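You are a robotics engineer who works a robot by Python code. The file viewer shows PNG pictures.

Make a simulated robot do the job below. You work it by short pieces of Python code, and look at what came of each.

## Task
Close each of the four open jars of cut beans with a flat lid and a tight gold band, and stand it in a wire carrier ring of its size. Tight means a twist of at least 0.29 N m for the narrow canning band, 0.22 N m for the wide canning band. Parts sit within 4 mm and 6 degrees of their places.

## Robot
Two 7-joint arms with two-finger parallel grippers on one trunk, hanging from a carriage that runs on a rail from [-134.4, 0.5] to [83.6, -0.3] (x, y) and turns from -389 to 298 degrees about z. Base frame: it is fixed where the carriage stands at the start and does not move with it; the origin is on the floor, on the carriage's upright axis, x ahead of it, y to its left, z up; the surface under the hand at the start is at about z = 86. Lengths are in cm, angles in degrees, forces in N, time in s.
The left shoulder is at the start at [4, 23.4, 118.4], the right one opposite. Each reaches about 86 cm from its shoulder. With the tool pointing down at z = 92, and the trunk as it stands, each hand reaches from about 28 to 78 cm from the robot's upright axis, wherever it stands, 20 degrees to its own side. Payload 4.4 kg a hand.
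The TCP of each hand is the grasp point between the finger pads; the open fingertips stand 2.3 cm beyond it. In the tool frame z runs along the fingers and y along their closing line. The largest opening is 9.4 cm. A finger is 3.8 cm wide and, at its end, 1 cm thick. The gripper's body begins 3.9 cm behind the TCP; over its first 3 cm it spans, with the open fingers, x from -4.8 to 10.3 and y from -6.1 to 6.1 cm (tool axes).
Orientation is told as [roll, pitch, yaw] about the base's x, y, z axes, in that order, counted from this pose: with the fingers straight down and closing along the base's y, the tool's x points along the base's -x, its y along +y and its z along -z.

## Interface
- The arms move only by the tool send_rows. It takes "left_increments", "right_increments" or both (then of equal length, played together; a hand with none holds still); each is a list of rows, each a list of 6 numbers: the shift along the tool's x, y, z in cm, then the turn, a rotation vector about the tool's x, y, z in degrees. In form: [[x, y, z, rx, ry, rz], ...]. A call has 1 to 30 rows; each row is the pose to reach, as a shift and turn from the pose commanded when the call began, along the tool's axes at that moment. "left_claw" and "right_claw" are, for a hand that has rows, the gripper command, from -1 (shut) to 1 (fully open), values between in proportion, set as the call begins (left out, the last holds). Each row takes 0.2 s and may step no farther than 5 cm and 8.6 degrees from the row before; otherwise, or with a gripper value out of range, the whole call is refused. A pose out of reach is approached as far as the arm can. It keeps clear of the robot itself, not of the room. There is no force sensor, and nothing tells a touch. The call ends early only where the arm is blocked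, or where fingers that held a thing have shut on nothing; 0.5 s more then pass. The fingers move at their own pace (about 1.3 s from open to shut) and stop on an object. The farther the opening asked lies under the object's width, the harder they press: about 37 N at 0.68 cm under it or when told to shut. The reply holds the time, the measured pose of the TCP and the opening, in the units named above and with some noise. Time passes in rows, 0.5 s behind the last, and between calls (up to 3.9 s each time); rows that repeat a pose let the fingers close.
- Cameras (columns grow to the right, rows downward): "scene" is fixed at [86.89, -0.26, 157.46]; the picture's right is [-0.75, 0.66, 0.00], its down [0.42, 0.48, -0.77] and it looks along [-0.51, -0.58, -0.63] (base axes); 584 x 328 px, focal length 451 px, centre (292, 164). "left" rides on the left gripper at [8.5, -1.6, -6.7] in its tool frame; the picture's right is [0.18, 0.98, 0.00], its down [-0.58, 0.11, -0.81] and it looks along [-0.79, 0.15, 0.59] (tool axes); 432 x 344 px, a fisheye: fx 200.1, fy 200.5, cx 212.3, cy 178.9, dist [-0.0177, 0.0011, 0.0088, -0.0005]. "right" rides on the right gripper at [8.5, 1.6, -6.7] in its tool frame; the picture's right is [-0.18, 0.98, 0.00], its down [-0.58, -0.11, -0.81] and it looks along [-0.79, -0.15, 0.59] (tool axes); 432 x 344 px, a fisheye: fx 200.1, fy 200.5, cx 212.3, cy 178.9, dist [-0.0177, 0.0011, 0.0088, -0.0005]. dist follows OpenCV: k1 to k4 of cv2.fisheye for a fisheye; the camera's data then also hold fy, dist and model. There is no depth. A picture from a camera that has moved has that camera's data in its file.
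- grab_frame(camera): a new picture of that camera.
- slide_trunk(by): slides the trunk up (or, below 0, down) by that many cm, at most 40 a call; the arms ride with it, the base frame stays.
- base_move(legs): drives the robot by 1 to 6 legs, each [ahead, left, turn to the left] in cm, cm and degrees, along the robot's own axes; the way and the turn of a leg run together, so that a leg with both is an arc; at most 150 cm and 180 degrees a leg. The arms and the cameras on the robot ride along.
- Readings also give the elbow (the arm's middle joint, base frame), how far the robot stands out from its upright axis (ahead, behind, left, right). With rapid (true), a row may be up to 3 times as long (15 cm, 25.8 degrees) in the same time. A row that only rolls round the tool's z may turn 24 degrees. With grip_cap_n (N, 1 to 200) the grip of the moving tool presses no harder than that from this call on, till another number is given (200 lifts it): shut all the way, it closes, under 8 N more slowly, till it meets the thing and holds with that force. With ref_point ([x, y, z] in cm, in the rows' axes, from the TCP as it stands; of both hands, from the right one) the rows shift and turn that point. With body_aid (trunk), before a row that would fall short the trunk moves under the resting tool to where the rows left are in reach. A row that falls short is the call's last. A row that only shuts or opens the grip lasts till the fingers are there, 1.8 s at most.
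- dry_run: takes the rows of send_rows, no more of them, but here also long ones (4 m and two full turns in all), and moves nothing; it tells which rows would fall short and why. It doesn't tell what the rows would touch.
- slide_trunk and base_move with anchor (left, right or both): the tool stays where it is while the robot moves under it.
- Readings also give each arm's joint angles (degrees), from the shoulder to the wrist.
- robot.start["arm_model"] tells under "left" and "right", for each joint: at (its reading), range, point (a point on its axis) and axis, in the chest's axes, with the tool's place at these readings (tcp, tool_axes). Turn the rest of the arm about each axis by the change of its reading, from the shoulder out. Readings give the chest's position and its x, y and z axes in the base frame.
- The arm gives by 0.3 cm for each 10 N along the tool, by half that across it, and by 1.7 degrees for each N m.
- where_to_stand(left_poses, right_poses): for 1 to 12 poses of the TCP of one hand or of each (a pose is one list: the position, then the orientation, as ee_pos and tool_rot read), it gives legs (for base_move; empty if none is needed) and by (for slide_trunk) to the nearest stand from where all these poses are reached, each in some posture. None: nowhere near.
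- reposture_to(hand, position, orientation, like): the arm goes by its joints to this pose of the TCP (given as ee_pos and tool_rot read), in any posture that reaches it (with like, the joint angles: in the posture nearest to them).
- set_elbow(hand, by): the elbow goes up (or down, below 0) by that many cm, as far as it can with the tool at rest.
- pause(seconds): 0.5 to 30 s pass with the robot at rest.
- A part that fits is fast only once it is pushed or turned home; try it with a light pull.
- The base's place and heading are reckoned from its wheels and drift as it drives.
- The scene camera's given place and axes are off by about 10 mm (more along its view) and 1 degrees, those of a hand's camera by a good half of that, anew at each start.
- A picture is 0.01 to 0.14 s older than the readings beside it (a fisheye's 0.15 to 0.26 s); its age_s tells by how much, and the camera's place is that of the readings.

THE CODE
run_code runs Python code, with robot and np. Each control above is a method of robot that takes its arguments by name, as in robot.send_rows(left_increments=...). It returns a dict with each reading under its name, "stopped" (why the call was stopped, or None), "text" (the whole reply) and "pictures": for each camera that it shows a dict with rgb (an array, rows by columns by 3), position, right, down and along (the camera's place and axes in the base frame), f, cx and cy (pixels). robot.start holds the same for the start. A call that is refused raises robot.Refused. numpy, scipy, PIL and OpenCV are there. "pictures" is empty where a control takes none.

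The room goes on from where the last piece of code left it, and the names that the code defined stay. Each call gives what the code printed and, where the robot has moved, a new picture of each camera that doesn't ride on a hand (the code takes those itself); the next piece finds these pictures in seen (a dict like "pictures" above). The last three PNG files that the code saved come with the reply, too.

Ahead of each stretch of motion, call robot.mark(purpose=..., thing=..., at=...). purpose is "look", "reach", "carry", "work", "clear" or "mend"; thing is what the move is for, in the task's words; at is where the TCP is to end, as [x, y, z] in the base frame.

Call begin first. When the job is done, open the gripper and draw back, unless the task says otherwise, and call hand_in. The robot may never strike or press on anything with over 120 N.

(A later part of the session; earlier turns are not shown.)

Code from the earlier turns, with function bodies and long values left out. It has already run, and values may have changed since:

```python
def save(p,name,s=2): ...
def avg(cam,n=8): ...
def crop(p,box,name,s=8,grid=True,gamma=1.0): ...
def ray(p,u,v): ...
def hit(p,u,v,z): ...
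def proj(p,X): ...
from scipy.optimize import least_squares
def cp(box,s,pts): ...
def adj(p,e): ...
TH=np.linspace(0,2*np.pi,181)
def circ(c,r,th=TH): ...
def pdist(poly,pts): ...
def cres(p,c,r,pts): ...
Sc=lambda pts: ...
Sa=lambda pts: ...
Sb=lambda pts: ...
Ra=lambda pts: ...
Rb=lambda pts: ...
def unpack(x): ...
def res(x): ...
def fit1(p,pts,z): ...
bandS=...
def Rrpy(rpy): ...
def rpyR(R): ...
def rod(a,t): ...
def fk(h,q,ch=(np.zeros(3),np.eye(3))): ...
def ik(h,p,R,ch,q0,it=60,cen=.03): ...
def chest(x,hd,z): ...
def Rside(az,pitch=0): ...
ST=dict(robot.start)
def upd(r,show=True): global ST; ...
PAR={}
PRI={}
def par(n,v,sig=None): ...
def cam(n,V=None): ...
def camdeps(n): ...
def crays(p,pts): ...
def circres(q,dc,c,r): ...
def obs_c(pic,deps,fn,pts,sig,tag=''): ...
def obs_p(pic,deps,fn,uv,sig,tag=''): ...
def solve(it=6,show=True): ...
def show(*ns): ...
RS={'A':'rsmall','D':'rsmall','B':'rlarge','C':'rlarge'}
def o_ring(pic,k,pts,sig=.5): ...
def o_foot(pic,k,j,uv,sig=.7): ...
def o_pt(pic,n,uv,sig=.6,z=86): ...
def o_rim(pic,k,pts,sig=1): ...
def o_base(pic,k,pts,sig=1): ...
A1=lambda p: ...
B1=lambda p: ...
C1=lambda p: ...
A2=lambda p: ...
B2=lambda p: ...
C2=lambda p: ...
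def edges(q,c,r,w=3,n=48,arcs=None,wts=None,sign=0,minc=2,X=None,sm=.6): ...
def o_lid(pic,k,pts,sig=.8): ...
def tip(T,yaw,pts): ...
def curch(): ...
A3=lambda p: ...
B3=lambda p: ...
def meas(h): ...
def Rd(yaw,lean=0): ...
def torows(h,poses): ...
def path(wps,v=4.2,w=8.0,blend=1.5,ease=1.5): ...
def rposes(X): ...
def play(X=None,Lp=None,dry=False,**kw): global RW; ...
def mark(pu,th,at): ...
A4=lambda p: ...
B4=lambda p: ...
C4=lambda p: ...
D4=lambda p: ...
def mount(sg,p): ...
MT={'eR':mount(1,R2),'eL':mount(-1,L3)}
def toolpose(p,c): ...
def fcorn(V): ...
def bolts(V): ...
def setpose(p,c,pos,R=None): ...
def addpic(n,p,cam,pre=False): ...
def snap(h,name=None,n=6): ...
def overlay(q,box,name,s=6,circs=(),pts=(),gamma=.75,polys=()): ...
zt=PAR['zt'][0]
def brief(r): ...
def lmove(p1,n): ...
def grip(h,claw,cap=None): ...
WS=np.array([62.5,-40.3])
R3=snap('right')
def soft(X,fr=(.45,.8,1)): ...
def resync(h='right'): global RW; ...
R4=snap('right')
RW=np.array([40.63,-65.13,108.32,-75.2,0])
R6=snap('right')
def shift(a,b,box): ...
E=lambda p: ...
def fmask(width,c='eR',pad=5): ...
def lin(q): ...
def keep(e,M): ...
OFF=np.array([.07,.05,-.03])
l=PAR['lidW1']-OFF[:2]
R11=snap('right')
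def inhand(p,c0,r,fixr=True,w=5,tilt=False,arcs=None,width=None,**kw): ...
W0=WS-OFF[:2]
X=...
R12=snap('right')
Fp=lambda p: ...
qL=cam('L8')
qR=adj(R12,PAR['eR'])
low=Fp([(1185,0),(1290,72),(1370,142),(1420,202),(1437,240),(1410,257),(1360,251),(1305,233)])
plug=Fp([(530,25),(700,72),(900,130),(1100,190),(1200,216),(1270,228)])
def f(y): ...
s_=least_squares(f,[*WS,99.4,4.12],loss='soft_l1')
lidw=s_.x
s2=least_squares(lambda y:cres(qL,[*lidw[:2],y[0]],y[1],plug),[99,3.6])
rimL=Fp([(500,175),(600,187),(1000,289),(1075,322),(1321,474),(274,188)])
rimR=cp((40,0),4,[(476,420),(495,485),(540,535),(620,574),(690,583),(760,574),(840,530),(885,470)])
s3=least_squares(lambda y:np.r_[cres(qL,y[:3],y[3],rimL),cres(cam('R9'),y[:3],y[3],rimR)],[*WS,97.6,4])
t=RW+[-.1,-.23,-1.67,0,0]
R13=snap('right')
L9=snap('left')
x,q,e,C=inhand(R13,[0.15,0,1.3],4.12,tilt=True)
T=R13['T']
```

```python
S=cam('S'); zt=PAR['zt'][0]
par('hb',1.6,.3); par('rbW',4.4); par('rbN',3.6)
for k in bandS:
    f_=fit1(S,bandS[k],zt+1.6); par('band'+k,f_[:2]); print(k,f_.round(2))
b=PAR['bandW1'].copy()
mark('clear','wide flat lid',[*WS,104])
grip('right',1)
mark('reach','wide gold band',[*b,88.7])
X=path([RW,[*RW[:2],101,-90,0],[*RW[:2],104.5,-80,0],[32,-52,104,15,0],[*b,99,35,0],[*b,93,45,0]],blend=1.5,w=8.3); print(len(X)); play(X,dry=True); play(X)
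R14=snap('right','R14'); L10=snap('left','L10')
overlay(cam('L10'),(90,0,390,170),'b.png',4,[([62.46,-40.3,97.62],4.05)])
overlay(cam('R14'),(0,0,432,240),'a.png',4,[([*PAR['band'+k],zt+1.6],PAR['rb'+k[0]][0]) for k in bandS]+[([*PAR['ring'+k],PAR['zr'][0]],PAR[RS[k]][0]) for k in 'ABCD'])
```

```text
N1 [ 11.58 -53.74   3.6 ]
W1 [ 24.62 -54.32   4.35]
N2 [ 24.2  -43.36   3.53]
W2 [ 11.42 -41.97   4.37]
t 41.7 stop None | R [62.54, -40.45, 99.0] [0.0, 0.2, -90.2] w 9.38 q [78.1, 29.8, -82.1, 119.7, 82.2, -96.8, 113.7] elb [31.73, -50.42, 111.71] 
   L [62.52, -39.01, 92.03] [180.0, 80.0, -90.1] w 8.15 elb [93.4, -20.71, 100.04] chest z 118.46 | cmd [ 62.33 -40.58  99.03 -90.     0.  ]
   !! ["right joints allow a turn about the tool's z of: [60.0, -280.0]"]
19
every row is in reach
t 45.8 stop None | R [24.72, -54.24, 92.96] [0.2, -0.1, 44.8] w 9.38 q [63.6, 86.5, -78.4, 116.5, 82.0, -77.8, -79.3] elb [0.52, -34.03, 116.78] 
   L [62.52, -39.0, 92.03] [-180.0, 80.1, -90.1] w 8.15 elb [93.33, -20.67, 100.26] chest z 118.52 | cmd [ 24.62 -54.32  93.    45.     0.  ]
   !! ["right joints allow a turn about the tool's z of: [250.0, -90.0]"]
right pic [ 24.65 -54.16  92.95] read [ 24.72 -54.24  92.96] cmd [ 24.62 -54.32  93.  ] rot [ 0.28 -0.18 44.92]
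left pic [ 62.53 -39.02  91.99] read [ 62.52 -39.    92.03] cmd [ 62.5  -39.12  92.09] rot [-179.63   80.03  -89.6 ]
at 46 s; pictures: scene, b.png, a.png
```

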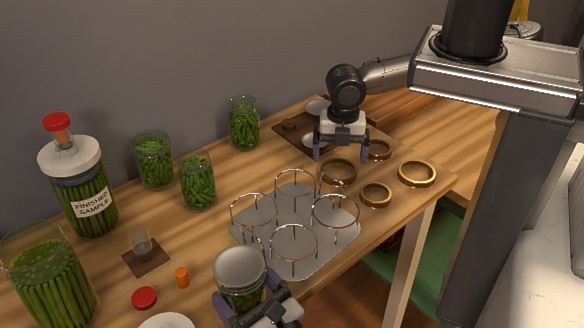

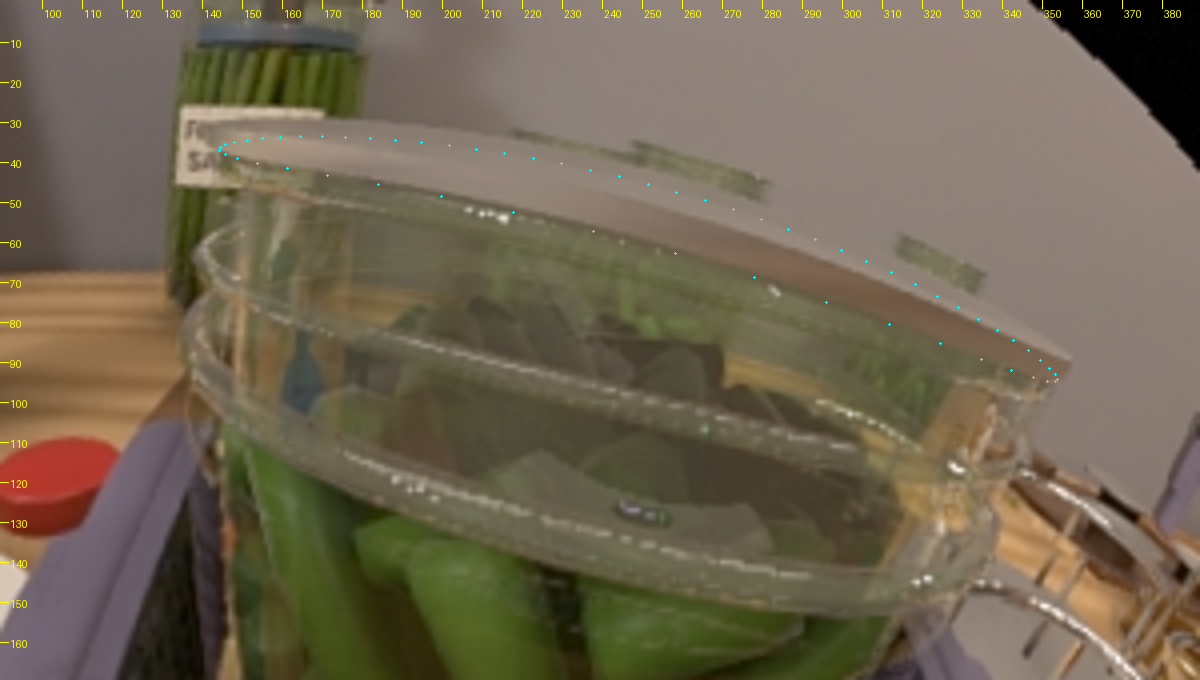

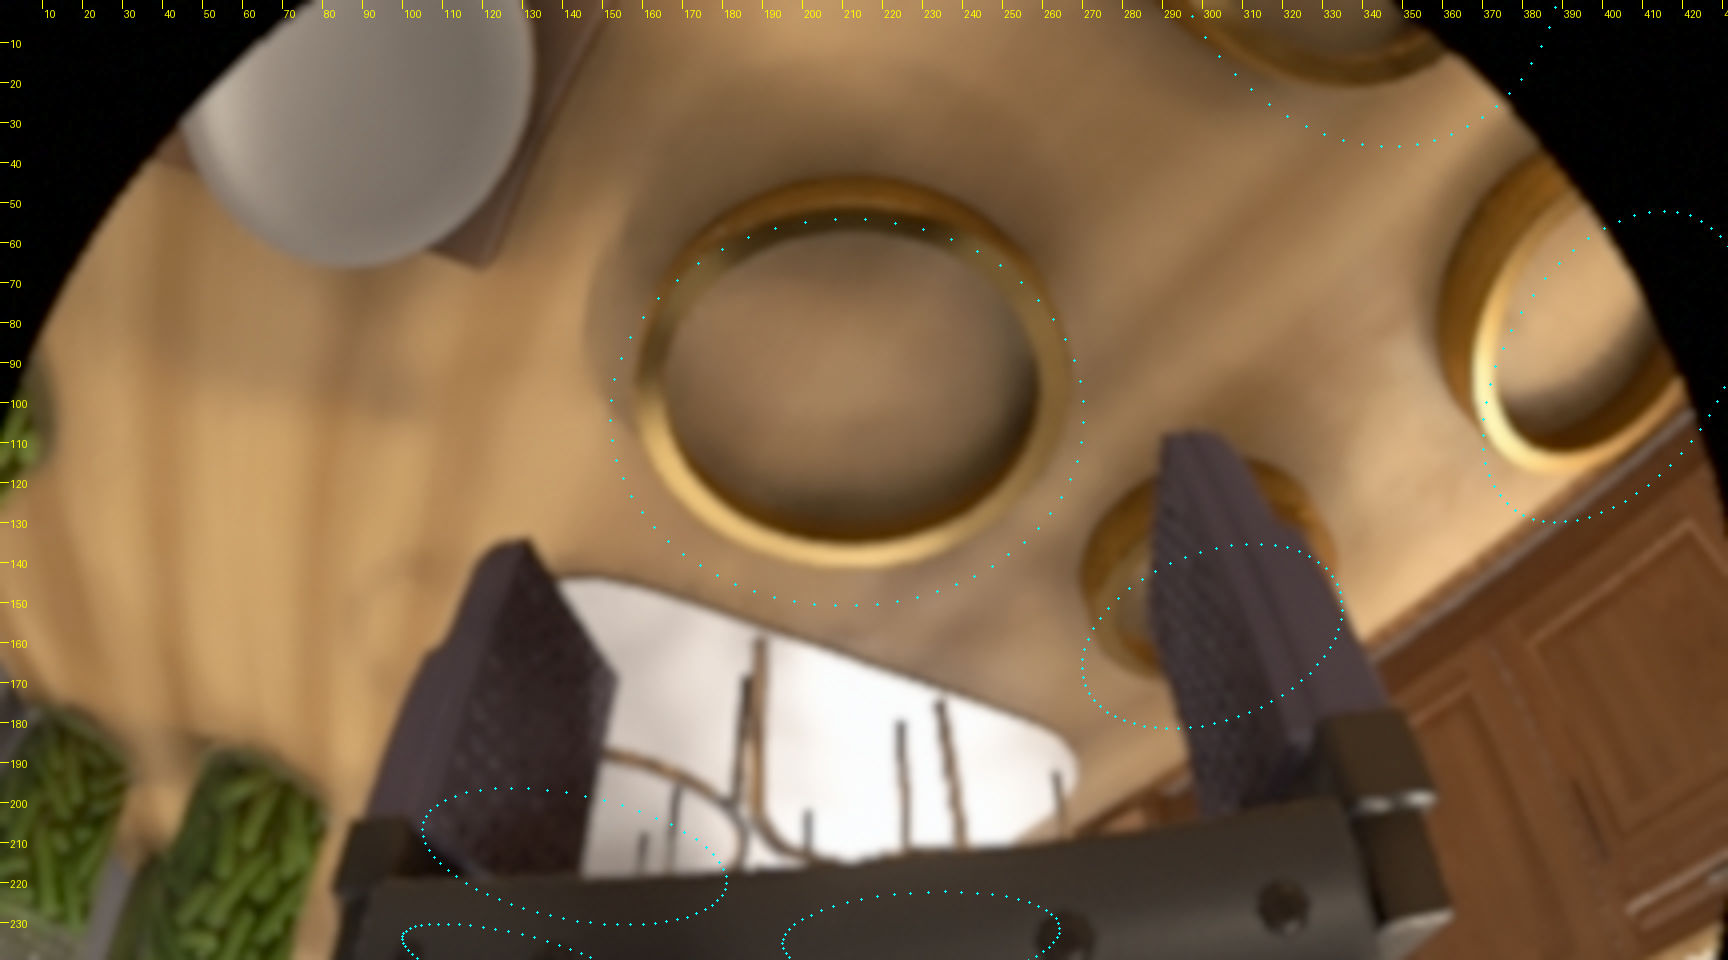

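```python
R14=snap('right','R14'); print(R14['age_s'])
overlay(cam('R14'),(0,0,432,240),'a.png',4,[([*PAR['band'+k],zt+1.6],PAR['rb'+k[0]][0]) for k in bandS]+[([*PAR['ring'+k],PAR['zr'][0]],PAR[RS[k]][0]) for k in 'ABCD']+[([*PAR['lidN1'],PAR['zl'][0]],3.35)])
```

```text
right pic [ 24.65 -54.16  92.95] read [ 24.72 -54.24  92.96] cmd [ 24.62 -54.32  93.  ] rot [ 0.28 -0.18 44.92]
0.24
at 46 s; pictures: a.png
```

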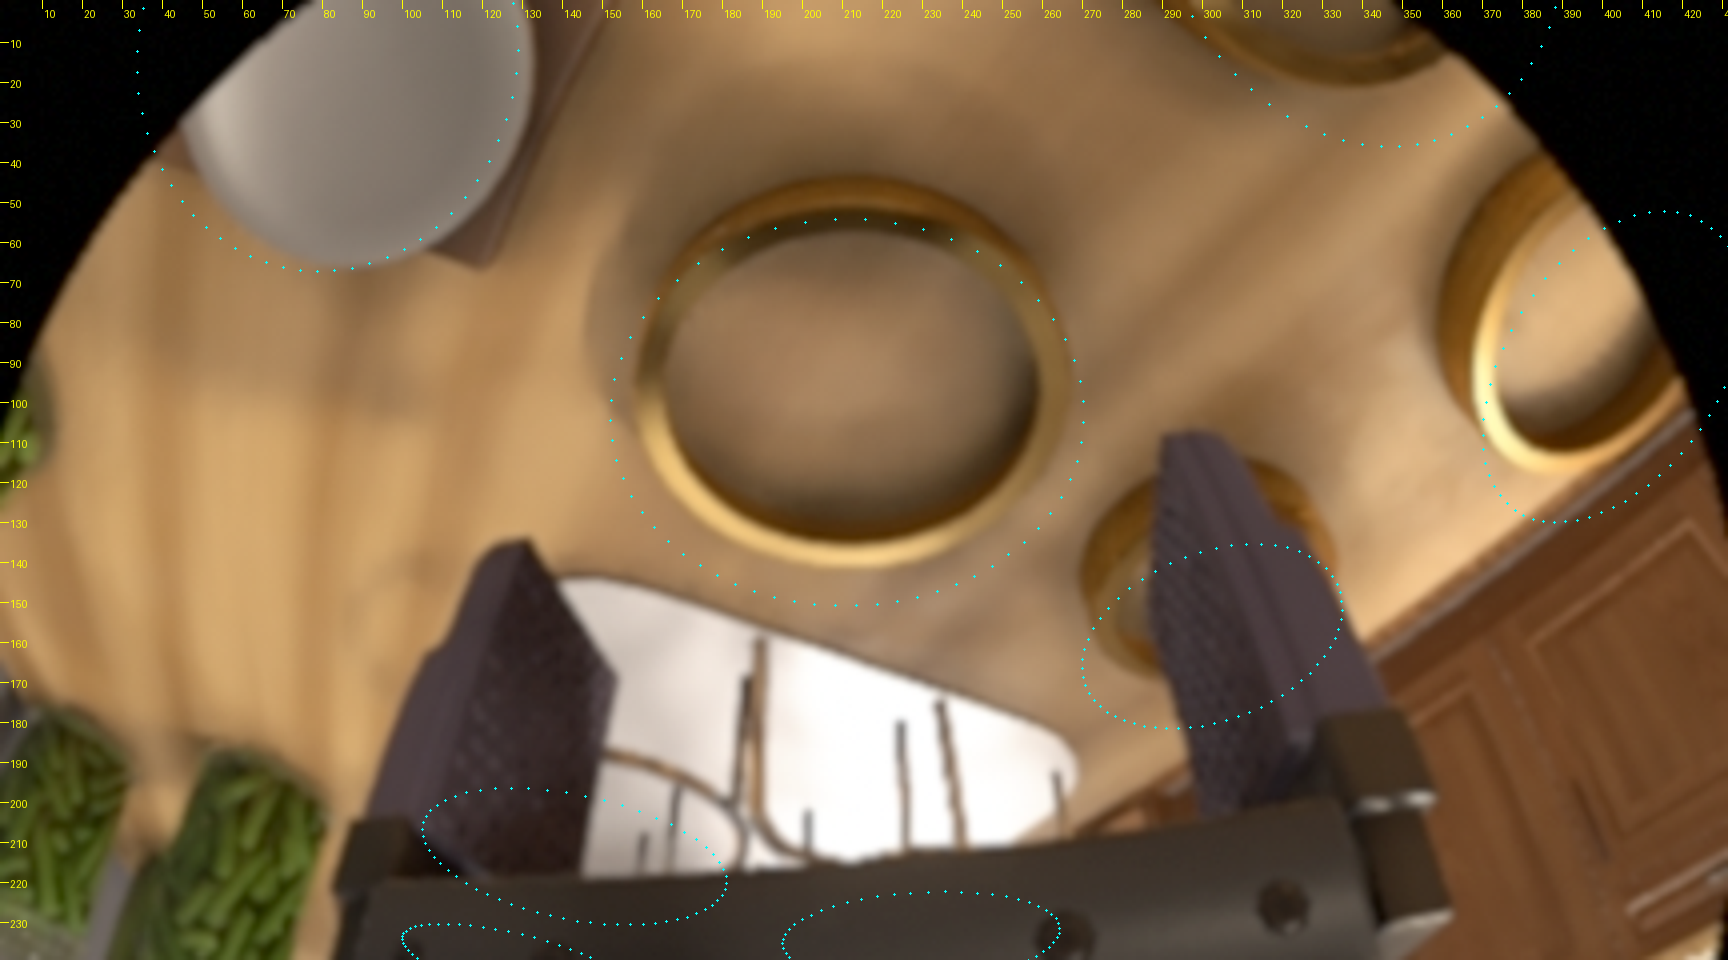

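```python
G=lambda p:cp((0,0),4,p)
PRI['nR14']=(np.zeros(6),np.array([2.]*3+[3.]*3))
o_pt('R14','brd0',G([(487,270)]),1)
for (k,j_),p_ in {('A',3):(747,678),('C',0):(901,722),('C',3):(1057,773),('C',1):(808,812),('B',3):(644,833)}.items():
    print(k,j_,proj(cam('R14'),circ([*PAR['ring'+k],zt+PAR['hf'][0]],PAR[RS[k]][0],np.radians(PAR['ang']+[225,315,45,135][j_])))*4); o_foot('R14',k,j_,G([p_]))
o_lid('R14','N1',G([(184,125),(215,195),(275,248),(350,267),(430,248),(500,185),(534,85),(525,15)]),.8)
o_ring('R14','A',G([(610,754),(680,774),(730,810),(746,845)]),.7)
solve(5); q=cam('R14'); Mq=np.c_[q['right'],q['down'],q['along']]; m=adj(MT['eR'],PAR['eR']); Rt=Mq@np.c_[m['right'],m['down'],m['along']].T
print('pose of picture',(q['position']-Rt@m['position']).round(2),rpyR(Rt).round(2)); print(X[-3:].round(2)); show('zl','eR')
crop(R14,(145,30,280,155),'a.png',9,gamma=.8)
```

```text
A 3 [[725.84343701 705.08246883]]
C 0 [[887.75035138 753.30743469]]
C 3 [[1040.91122868  802.90016435]]
C 1 [[790.89644027 835.4222446 ]]
B 3 [[618.32999884 853.09119149]]
rms 0.66 step 0.002
  bad R10 lidW2 [ 0.3  0.5  0.4  0.4  0.4  0.5  0.3  0.1 -0.1 -0.3 -0.5 -0.5 -0.4  1. ]
pose of picture [ 24.52 -54.34  94.32] [ 0.43 -0.07 42.72]
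[[ 24.89 -54.23  98.28  35.78   0.  ]
 [ 24.62 -54.32  94.33  42.79   0.  ]
 [ 24.62 -54.32  93.    45.     0.  ]]
zl [88.51] +- [0.06]
eR [ 0.06  0.12 -0.05 -0.69 -0.4   0.5 ] +- [0.02 0.04 0.06 0.09 0.08 0.07]
at 46 s; pictures: a.png
```

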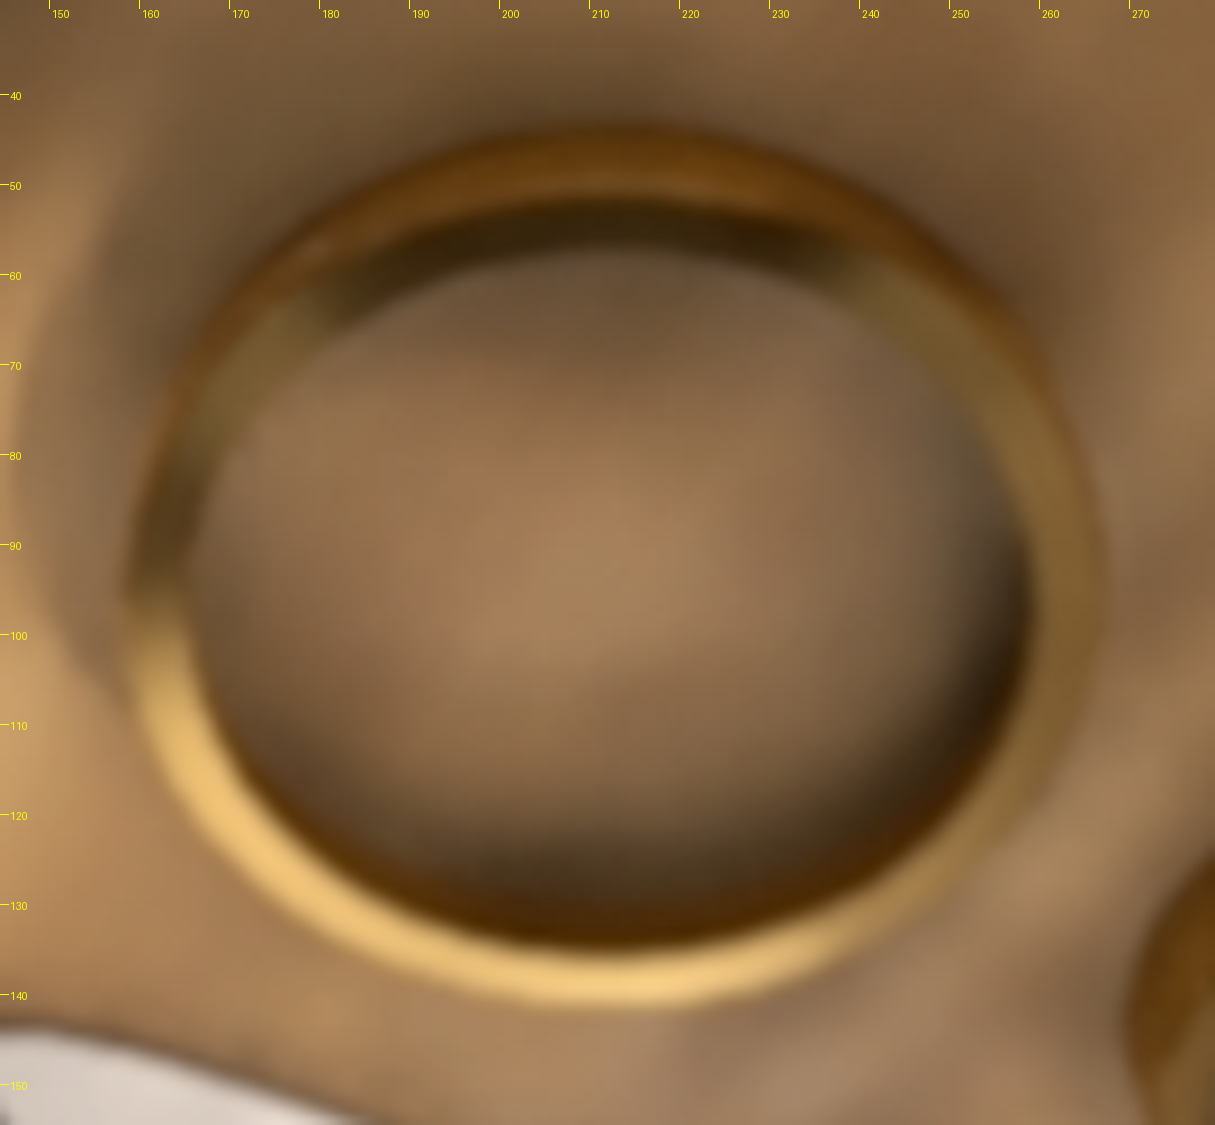

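```python
setpose(R14,'eR',[24.66,-54.26,94.31],Rrpy([.25,-.15,42.75])); PAR['nR14']=np.zeros(6); PRI['nR14']=(np.zeros(6),np.array([.1]*3+[.25]*3))
for n in ['R2','R10','L3','L2']: PRI['n'+n]=(np.zeros(6),np.array([.2]*3+[.3]*3))
addpic('R11',R11,'eR'); addpic('R4',R4,'eR'); addpic('R3',R3,'eR'); addpic('R6',R6,'eR')
for n,wd,ks in [('R11',8.17,['W1','W2','N1','N2']),('R4',.8,['W1','W2','N1','N2']),('R3',8.1,['W1','W2','N1','N2']),('R6',8.26,['W1','N1'])]:
    M=fmask(wd); q=lin(cam(n))
    for k in ks:
        e=keep(edges(q,[*PAR['lid'+k],88.7],PAR['rl'+k[0]][0],5,30,minc=1),M)
        if len(e)>3: o_lid(n,k,e,.8)
H=lambda p:cp((60,0),5,p)
o_pt('R4','brd0',H([(246,178)]),.8); o_pt('R4','mat0',H([(1573,233)]),.8); o_pt('R4','mat2',H([(1500,394)]),.8)
o_ring('R4','A',H([(500,10),(560,43),(640,59),(720,47),(785,15)]),.8); o_ring('R4','B',H([(1045,25),(1110,88),(1210,119),(1300,97),(1360,40)]),.8)
par('riW',3.85); par('riN',3.05)
def o_band(pic,k,pts,kind,sig=.7):
    r=('ri' if kind=='in' else 'rb')+k[0]
    obs_c(pic,['band'+k,'zt','hb',r],lambda V:([*V['band'+k],V['zt'][0]+(0 if kind=='bot' else V['hb'][0])],V[r][0]),pts,sig,'band'+k+kind)
I=lambda p:cp((145,30),9,p)
o_band('R14','W1',I([(124,630),(150,760),(220,865),(330,945),(470,992),(620,1008),(770,985),(900,930),(1020,835),(1090,715),(1109,580),(620,198),(480,215),(770,218)]),'top')
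o_band('R14','W1',I([(620,248),(480,272),(350,335),(240,455),(187,610),(215,745),(290,843),(420,917),(620,953),(790,922),(920,850),(1005,745),(1039,600),(1020,500),(880,330),(760,270)]),'in')
o_band('R14','W1',I([(620,120),(470,142),(320,215),(215,325),(770,143),(900,208),(1010,305)]),'bot')
for k in bandS: o_band('S',k,bandS[k][:5],'top',.7)
for k,pts in {'N1':[(830,545),(880,590),(945,605),(1010,590),(1050,550)],'W1':[(560,795),(640,808),(715,790),(770,740)],'N2':[(797,905),(850,965),(930,988),(1005,970),(1052,920)],'W2':[(1100,725),(1160,795),(1270,825),(1360,805),(1405,755)]}.items(): o_band('S',k,Sa(pts),'bot',.8)
o_band('R1','N1',A1([(190,150),(225,62),(320,20),(410,58),(441,140),(400,225),(310,260),(225,228)]),'in',.8)
solve(6); show(); show('nR2','nR10','nR14','nR11','nL3','nL2')
```

```text
rms 0.82 step 0.002
  bad R10 lidW2 [ 0.3  0.4  0.4  0.4  0.3  0.5  0.3  0.2 -0.  -0.2 -0.3 -0.4 -0.4  1. ]
eS [ 0.83  0.55  2.61 -0.26 -0.02  0.2 ] +- [0.21 0.19 0.16 0.1  0.11 0.09]
eR [ 0.06  0.07 -0.07 -0.73 -0.42  0.51] +- [0.02 0.05 0.05 0.08 0.08 0.06]
eL [-0.64 -0.19  1.65  0.3   0.56  0.33] +- [0.03 0.05 0.05 0.11 0.11 0.08]
odo [-0.11 -0.03  0.01] +- [0.08 0.07 0.13]
zt [86.] +- [0.09]
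zr [91.02] +- [0.06]
hf [0.38] +- [0.06]
ang [2.6] +- [0.28]
rsmall [4.33] +- [0.01]
rlarge [4.59] +- [0.01]
ringA [ 37.77 -54.71] +- [0.04 0.05]
ringB [ 49.38 -54.14] +- [0.04 0.05]
ringC [ 37.24 -43.05] +- [0.05 0.05]
ringD [ 48.85 -42.53] +- [0.06 0.05]
jW [11.66  4.    3.62] +- [0.08 0.03 0.07]
jN [12.46  3.18  3.69] +- [0.07 0.04 0.06]
jar1 [ 57.29 -80.08] +- [0.1  0.14]
jar2 [ 53.7  -67.92] +- [0.07 0.09]
jar3 [ 38.66 -67.3 ] +- [0.05 0.08]
jar4 [ 33.58 -78.32] +- [0.09 0.13]
mat0 [ 66.73 -57.95  86.27] +- [0.07 0.09 0.11]
mat1 [ 73.63 -57.92  86.34] +- [0.09 0.11 0.16]
mat2 [ 66.73 -64.81  86.43] +- [0.07 0.11 0.11]
redc [ 74.62 -52.89  87.21] +- [0.09 0.09 0.14]
orgc [ 67.71 -51.37  89.71] +- [0.06 0.08 0.1 ]
brd0 [ 25.52 -62.09  86.32] +- [0.06 0.07 0.12]
brd1 [  7.72 -61.43  86.73] +- [0.24 0.22 0.36]
tcor [  3.31 -84.32  85.89] +- [0.44 0.57 0.53]
zl [88.66] +- [0.07]
rlW [4.13] +- [0.01]
rlN [3.31] +- [0.01]
lidW1 [ 21.56 -75.52] +- [0.04 0.05]
lidW2 [ 10.57 -75.15] +- [0.06 0.06]
lidN1 [ 21.89 -65.14] +- [0.03 0.04]
lidN2 [ 10.99 -64.83] +- [0.05 0.05]
h0 [ 54.63 -50.79  92.55] +- [0.23 0.2  0.29]
h1 [ 54.27 -45.46  92.96] +- [0.22 0.19 0.27]
fing [1.9  1.84 4.76 2.26] +- [0.04 0.04 0.02 0.05]
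bolt [ 2.68  2.15  3.92 -4.83] +- [0.06 0.02 0.04 0.06]
brd2 [ 24.4  -79.34  86.27] +- [0.8  1.04 1.08]
hb [1.64] +- [0.08]
rbW [4.32] +- [0.03]
rbN [3.42] +- [0.05]
bandN1 [ 11.27 -53.86] +- [0.08 0.08]
bandW1 [ 24.46 -54.3 ] +- [0.05 0.05]
bandN2 [ 24.09 -43.39] +- [0.12 0.11]
bandW2 [ 11.32 -41.95] +- [0.15 0.12]
riW [3.7] +- [0.03]
riN [2.77] +- [0.06]
nR2 [-0.12 -0.05 -0.04  0.02  0.06 -0.03] +- [0.07 0.08 0.07 0.17 0.13 0.1 ]
nR10 [-0.06  0.19 -0.28  0.28  0.14  0.08] +- [0.06 0.06 0.04 0.2  0.15 0.14]
nR14 [-0.02 -0.07  0.01 -0.01  0.09  0.01] +- [0.06 0.07 0.07 0.17 0.15 0.17]
nR11 [ 0.04 -0.09  0.03  0.03  0.01  0.02] +- [0.03 0.03 0.03 0.05 0.05 0.05]
nL3 [ 0.07  0.14  0.04  0.13 -0.07  0.01] +- [0.1  0.1  0.09 0.16 0.18 0.13]
nL2 [ 0.03  0.    0.12  0.04 -0.06  0.02] +- [0.1  0.11 0.09 0.15 0.17 0.13]
at 46 s; pictures: none, as the robot has not moved
```

```python
def soft(X,fr=(.9,1)): return np.r_[X[:-1],[X[-2]+(X[-1]-X[-2])*f for f in fr]]
OFF=np.array([.07,.08,-.03])
b=PAR['bandW1']-OFF[:2]
play(path([RW,[*b,91,45,0],[*b,88.68,45,0]],v=2))
grip('right',-1,15)
R15=snap('right','R15')
overlay(cam('R15'),(100,50,330,220),'a.png',6,[([*PAR['bandW1'],87.64],4.33),([*PAR['bandW1'],87.64],3.7),([*PAR['bandW1'],86],4.33)])
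```

```text
t 47.1 stop None | R [24.42, -54.33, 88.59] [0.3, 0.0, 44.5] w 9.38 q [59.5, 84.7, -80.8, 113.9, 78.6, -72.1, -79.0] elb [1.19, -34.33, 115.74] 
   L [62.52, -39.01, 92.03] [180.0, 80.1, -90.1] w 8.15 elb [93.33, -20.67, 100.26] chest z 118.52 | cmd [ 24.39 -54.38  88.68  45.     0.  ]
   !! ["right joints allow a turn about the tool's z of: [250.0, -90.0]"]
t 47.8 stop None | R [24.42, -54.33, 88.58] [0.2, 0.0, 45.3] w 8.88 q [59.4, 84.7, -80.8, 113.9, 78.6, -72.1, -79.6] elb [1.19, -34.33, 115.74] 
   L [62.52, -39.01, 92.03] [180.0, 80.0, -90.1] w 8.15 elb [93.33, -20.67, 100.26] chest z 118.52 | cmd [ 24.39 -54.38  88.68  45.     0.  ]
   !! ["right joints allow a turn about the tool's z of: [250.0, -90.0]"]
right pic [ 24.48 -54.24  88.69] read [ 24.42 -54.33  88.58] cmd [ 24.39 -54.38  88.68] rot [ 0.22 -0.03 45.22]
at 48 s; pictures: scene, a.png
```

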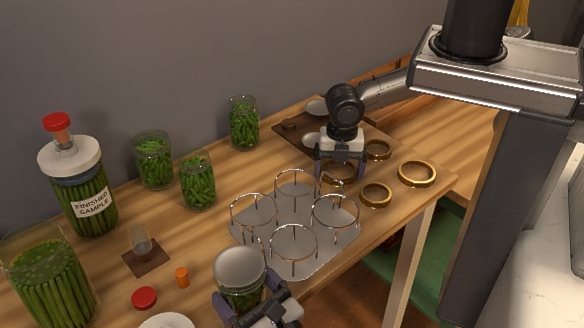

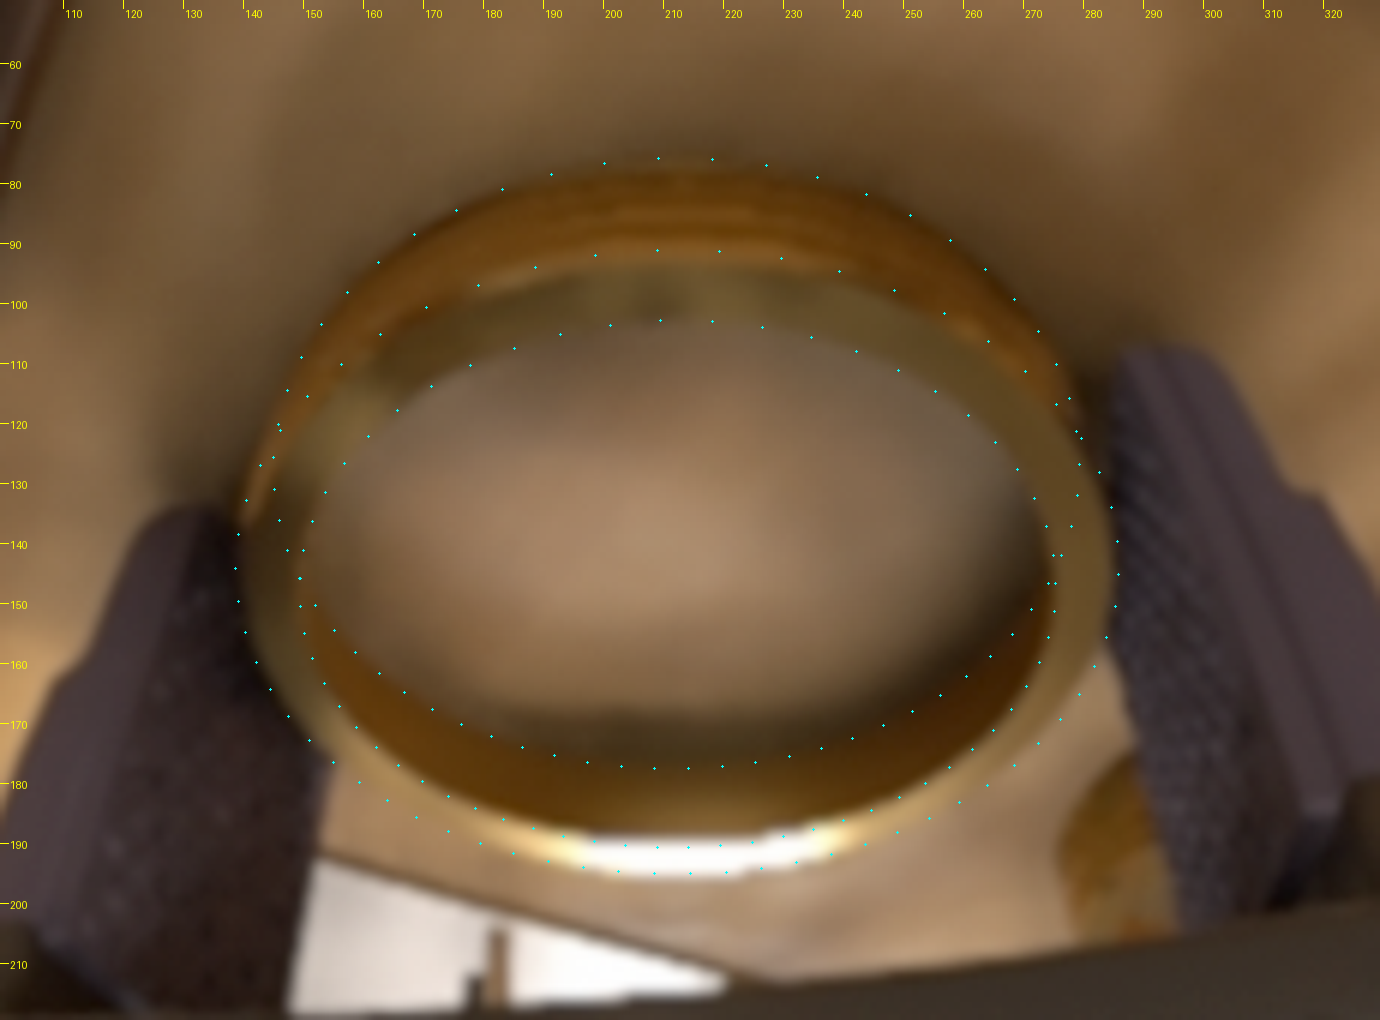

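```python
JC=np.array([62.46,-40.29]); W0=JC-OFF[:2]
mark('carry','wide gold band',[*JC,99.5])
X=soft(path([RW,[*b,94,47,0],[*b,104,65,0],[*W0,105,172,0],[*W0,101.1,180,0]],blend=2,w=8.3),(.92,1)); print(len(X)); play(X,dry=True); play(X)
R16=snap('right'); L11=snap('left')
T=R16['T']; qR=adj(R16,PAR['eR']); qL=adj(L11,PAR['eL'])
bc=[T[0]+circ([0,0,z_],r_,TH[::3])@T[1].T for z_,r_ in [(1.0,3.7),(2.64,4.33)]]
overlay(qR,(100,40,330,220),'a.png',6,[([*JC,97.8],4.12)],polys=bc)
overlay(qL,(60,0,420,170),'b.png',4,[([*JC,97.62],4.05)],polys=bc[1:])
```

```text
20
every row is in reach
t 52.1 stop None | R [62.52, -40.43, 101.03] [0.0, 0.1, -179.8] w 8.88 q [80.5, 29.5, -81.3, 120.1, 84.7, -97.5, -155.7] elb [31.9, -51.04, 113.35] 
   L [62.51, -39.01, 92.02] [179.9, 79.8, -90.1] w 8.15 elb [93.24, -20.96, 99.95] chest z 118.36 | cmd [ 62.39 -40.37 101.1  180.     0.  ]
   !! ["right joints allow a turn about the tool's z of: [330.0, -10.0]"]
right pic [ 62.42 -40.27 101.06] read [ 62.52 -40.43 101.03] cmd [ 62.39 -40.37 101.1 ] rot [  -0.01    0.11 -179.69]
left pic [ 62.53 -39.03  91.98] read [ 62.51 -39.01  92.02] cmd [ 62.5  -39.12  92.09] rot [-179.72   79.89  -89.59]
at 52 s; pictures: scene, a.png, b.png
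```

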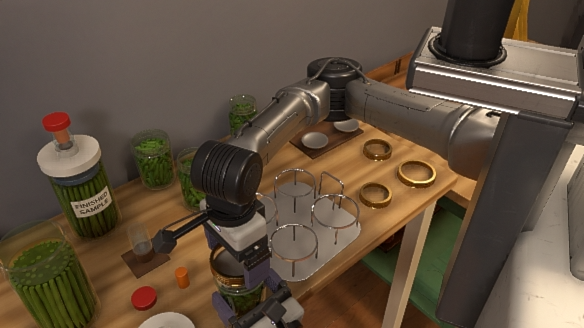

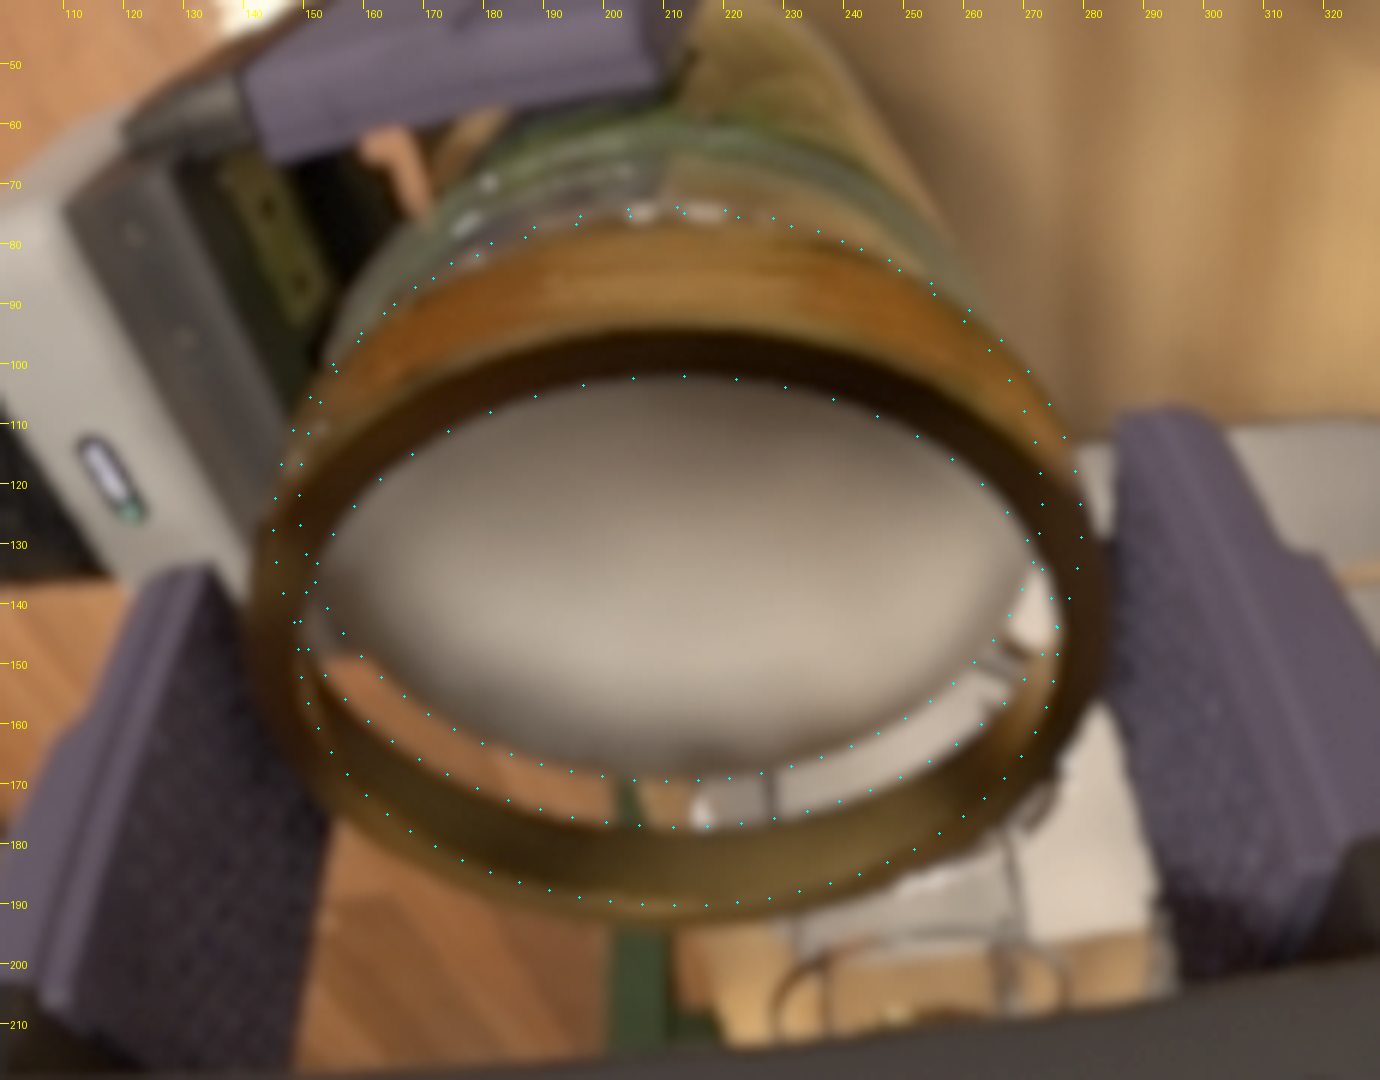

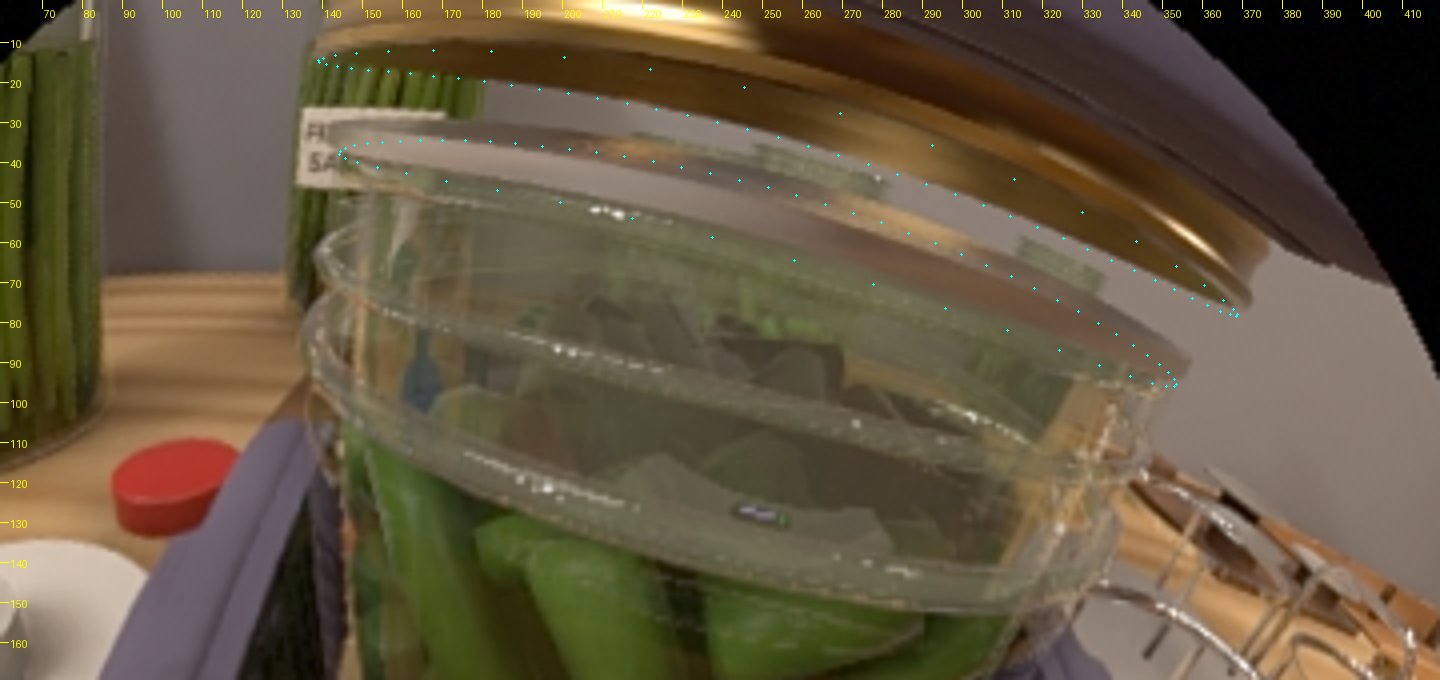

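```python
def lyaw(r=None):
    r=r or ST; R=Rrpy(r['left_tool_rot']); a=np.degrees(np.arctan2(R[1,2],R[0,2]))+90
    R=fk('left',r['left_joint angles'],chest(51.6,-65.24,118.4))[1]; return round(a,2),round(np.degrees(np.arctan2(R[1,2],R[0,2]))+90,2)
def bgshift(a,b):
    out=[]
    for box in [(30,55,85,120),(5,140,70,200),(375,150,425,230)]:
        try: out.append(shift(a,b,box))
        except Exception: out.append(None)
    return out
Lref=L11; print(lyaw())
t=RW.copy(); t[2]=99.3
play(np.array([t+[0,0,dz,0,0] for dz in (1.35,.85,.4,.1,0)]))
R17=snap('right'); L12=snap('left'); print(lyaw(),bgshift(Lref,L12))
def view(Rp,Lp,rb=4.33,ri=3.7,zr=97.62,rr=4.05):
    T=Rp['T']; bc=[T[0]+circ([0,0,z_],r_,TH[::3])@T[1].T for z_,r_ in [(1.0,ri),(2.64,rb)]]
    overlay(adj(Rp,PAR['eR']),(100,40,330,220),'a.png',4,polys=bc)
    overlay(adj(Lp,PAR['eL']),(60,0,420,200),'b.png',4,[([*JC,zr],rr)],polys=bc[1:])
view(R17,L12)
```

```text
(np.float64(0.0), np.float64(-0.11))
t 53.3 stop None | R [62.56, -40.34, 99.48] [0.3, 0.2, -180.1] w 8.88 q [79.2, 29.6, -82.4, 120.2, 82.6, -96.5, -155.8] elb [31.44, -50.58, 112.34] 
   L [62.51, -39.02, 92.03] [179.9, 79.8, -90.2] w 8.14 elb [93.24, -20.96, 99.95] chest z 118.36 | cmd [ 62.39 -40.37  99.3  180.     0.  ]
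   !! ["right joints allow a turn about the tool's z of: [330.0, -10.0]"]
right pic [ 62.36 -40.32  99.5 ] read [ 62.56 -40.34  99.48] cmd [ 62.39 -40.37  99.3 ] rot [   0.22    0.07 -179.96]
left pic [ 62.48 -39.05  91.9 ] read [ 62.51 -39.02  92.03] cmd [ 62.5  -39.12  92.09] rot [-179.79   79.79  -89.88]
(np.float64(-0.1), np.float64(-0.07)) [(array([-0.15,  0.03], dtype=float32), 0.992), (array([-0.19,  0.25], dtype=float32), 0.993), (array([0.08, 0.06], dtype=float32), 0.996)]
at 53 s; pictures: scene, a.png, b.png
```

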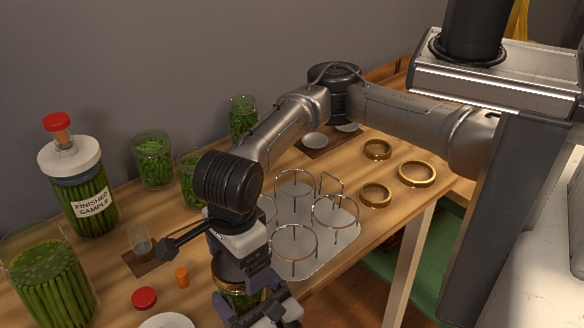

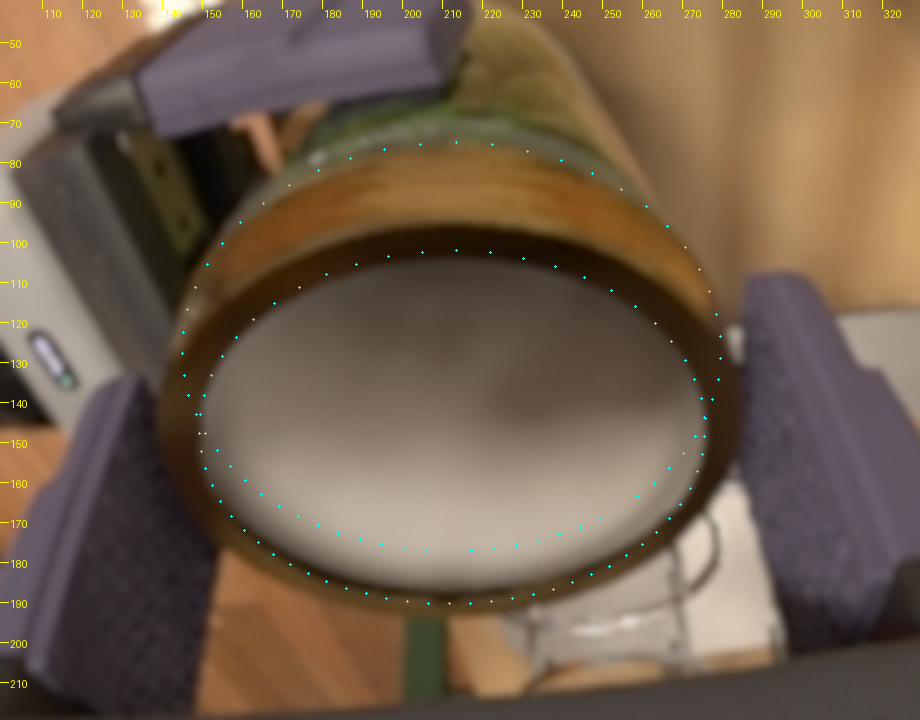

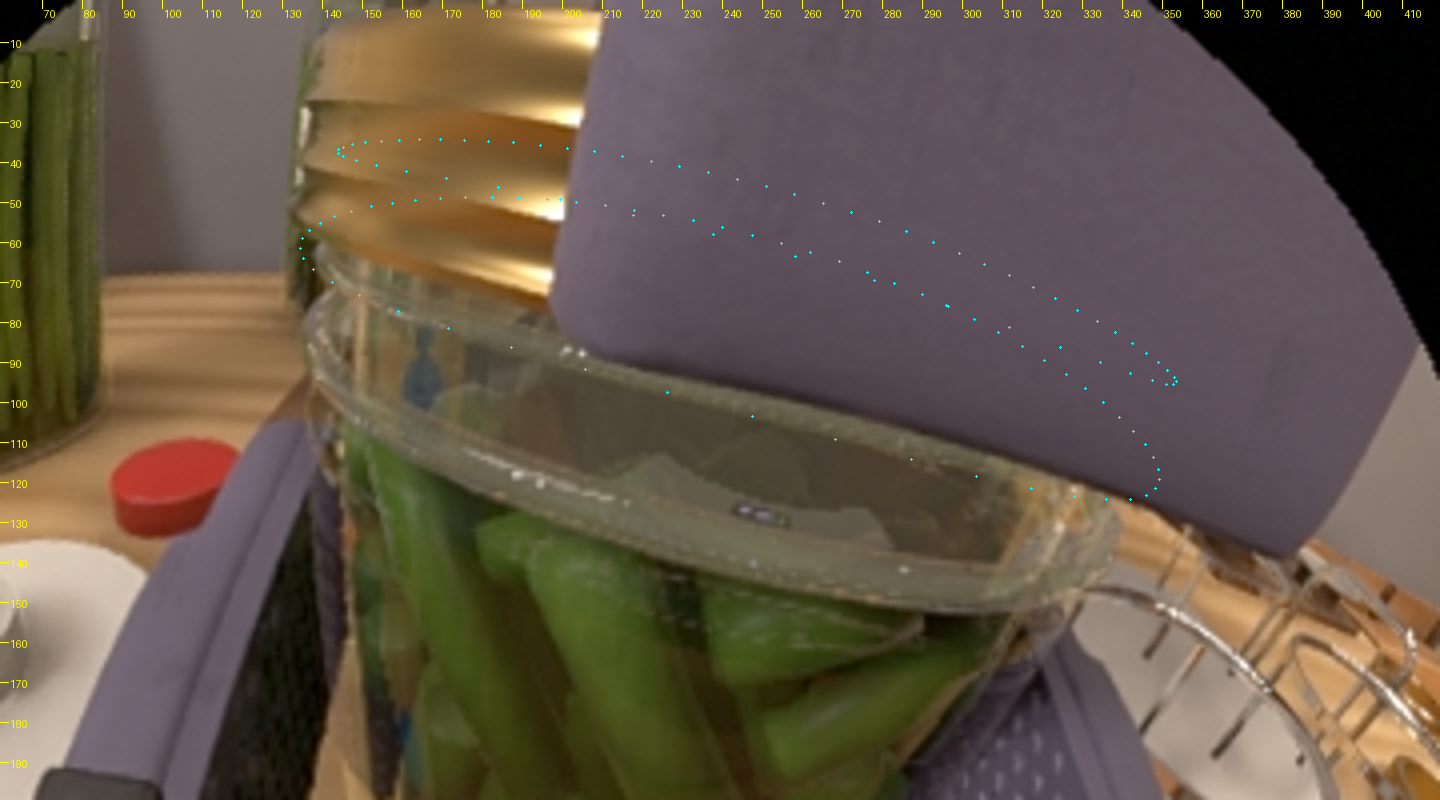

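```python
def screw(dyaw,dz,step=20,**kw):
    X=soft(path([RW,RW+[0,0,dz,-dyaw,0]],w=step,ease=1.2),(.9,1))
    try: return play(X,**kw)
    except robot.Refused as e:
        print('refused',e); return play(soft(path([RW,RW+[0,0,dz,-dyaw,0]],w=8.4,ease=1.2),(.9,1)),**kw)
mark('work','wide gold band',[*JC,98.8])
screw(90,-.1)
R18=snap('right'); L13=snap('left'); print(lyaw(),bgshift(Lref,L13)); view(R18,L13)
```

```text
t 55.1 stop None | R [62.52, -40.26, 99.44] [0.4, 0.0, 90.0] w 8.87 q [75.0, 28.9, -77.9, 119.9, 80.9, -100.8, -66.5] elb [32.38, -50.58, 110.23] 
   L [62.52, -38.99, 92.02] [179.6, 79.9, -90.5] w 8.14 elb [93.24, -20.96, 99.95] chest z 118.35 | cmd [ 62.39 -40.37  99.2   90.     0.  ]
   !! ["right joints allow a turn about the tool's z of: [240.0, -100.0]"]
right pic [ 62.35 -40.22  99.33] read [ 62.52 -40.26  99.44] cmd [ 62.39 -40.37  99.2 ] rot [ 0.44  0.04 90.05]
left pic [ 62.49 -38.95  91.88] read [ 62.52 -38.99  92.02] cmd [ 62.5  -39.12  92.09] rot [-179.79   79.9   -90.  ]
(np.float64(-0.09), np.float64(-0.15)) [(array([-0.3 ,  0.01], dtype=float32), 0.98), (array([-0.24, -0.  ], dtype=float32), 0.997), (array([-0.4 , -0.24], dtype=float32), 0.972)]
at 55 s; pictures: scene, a.png, b.png
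```

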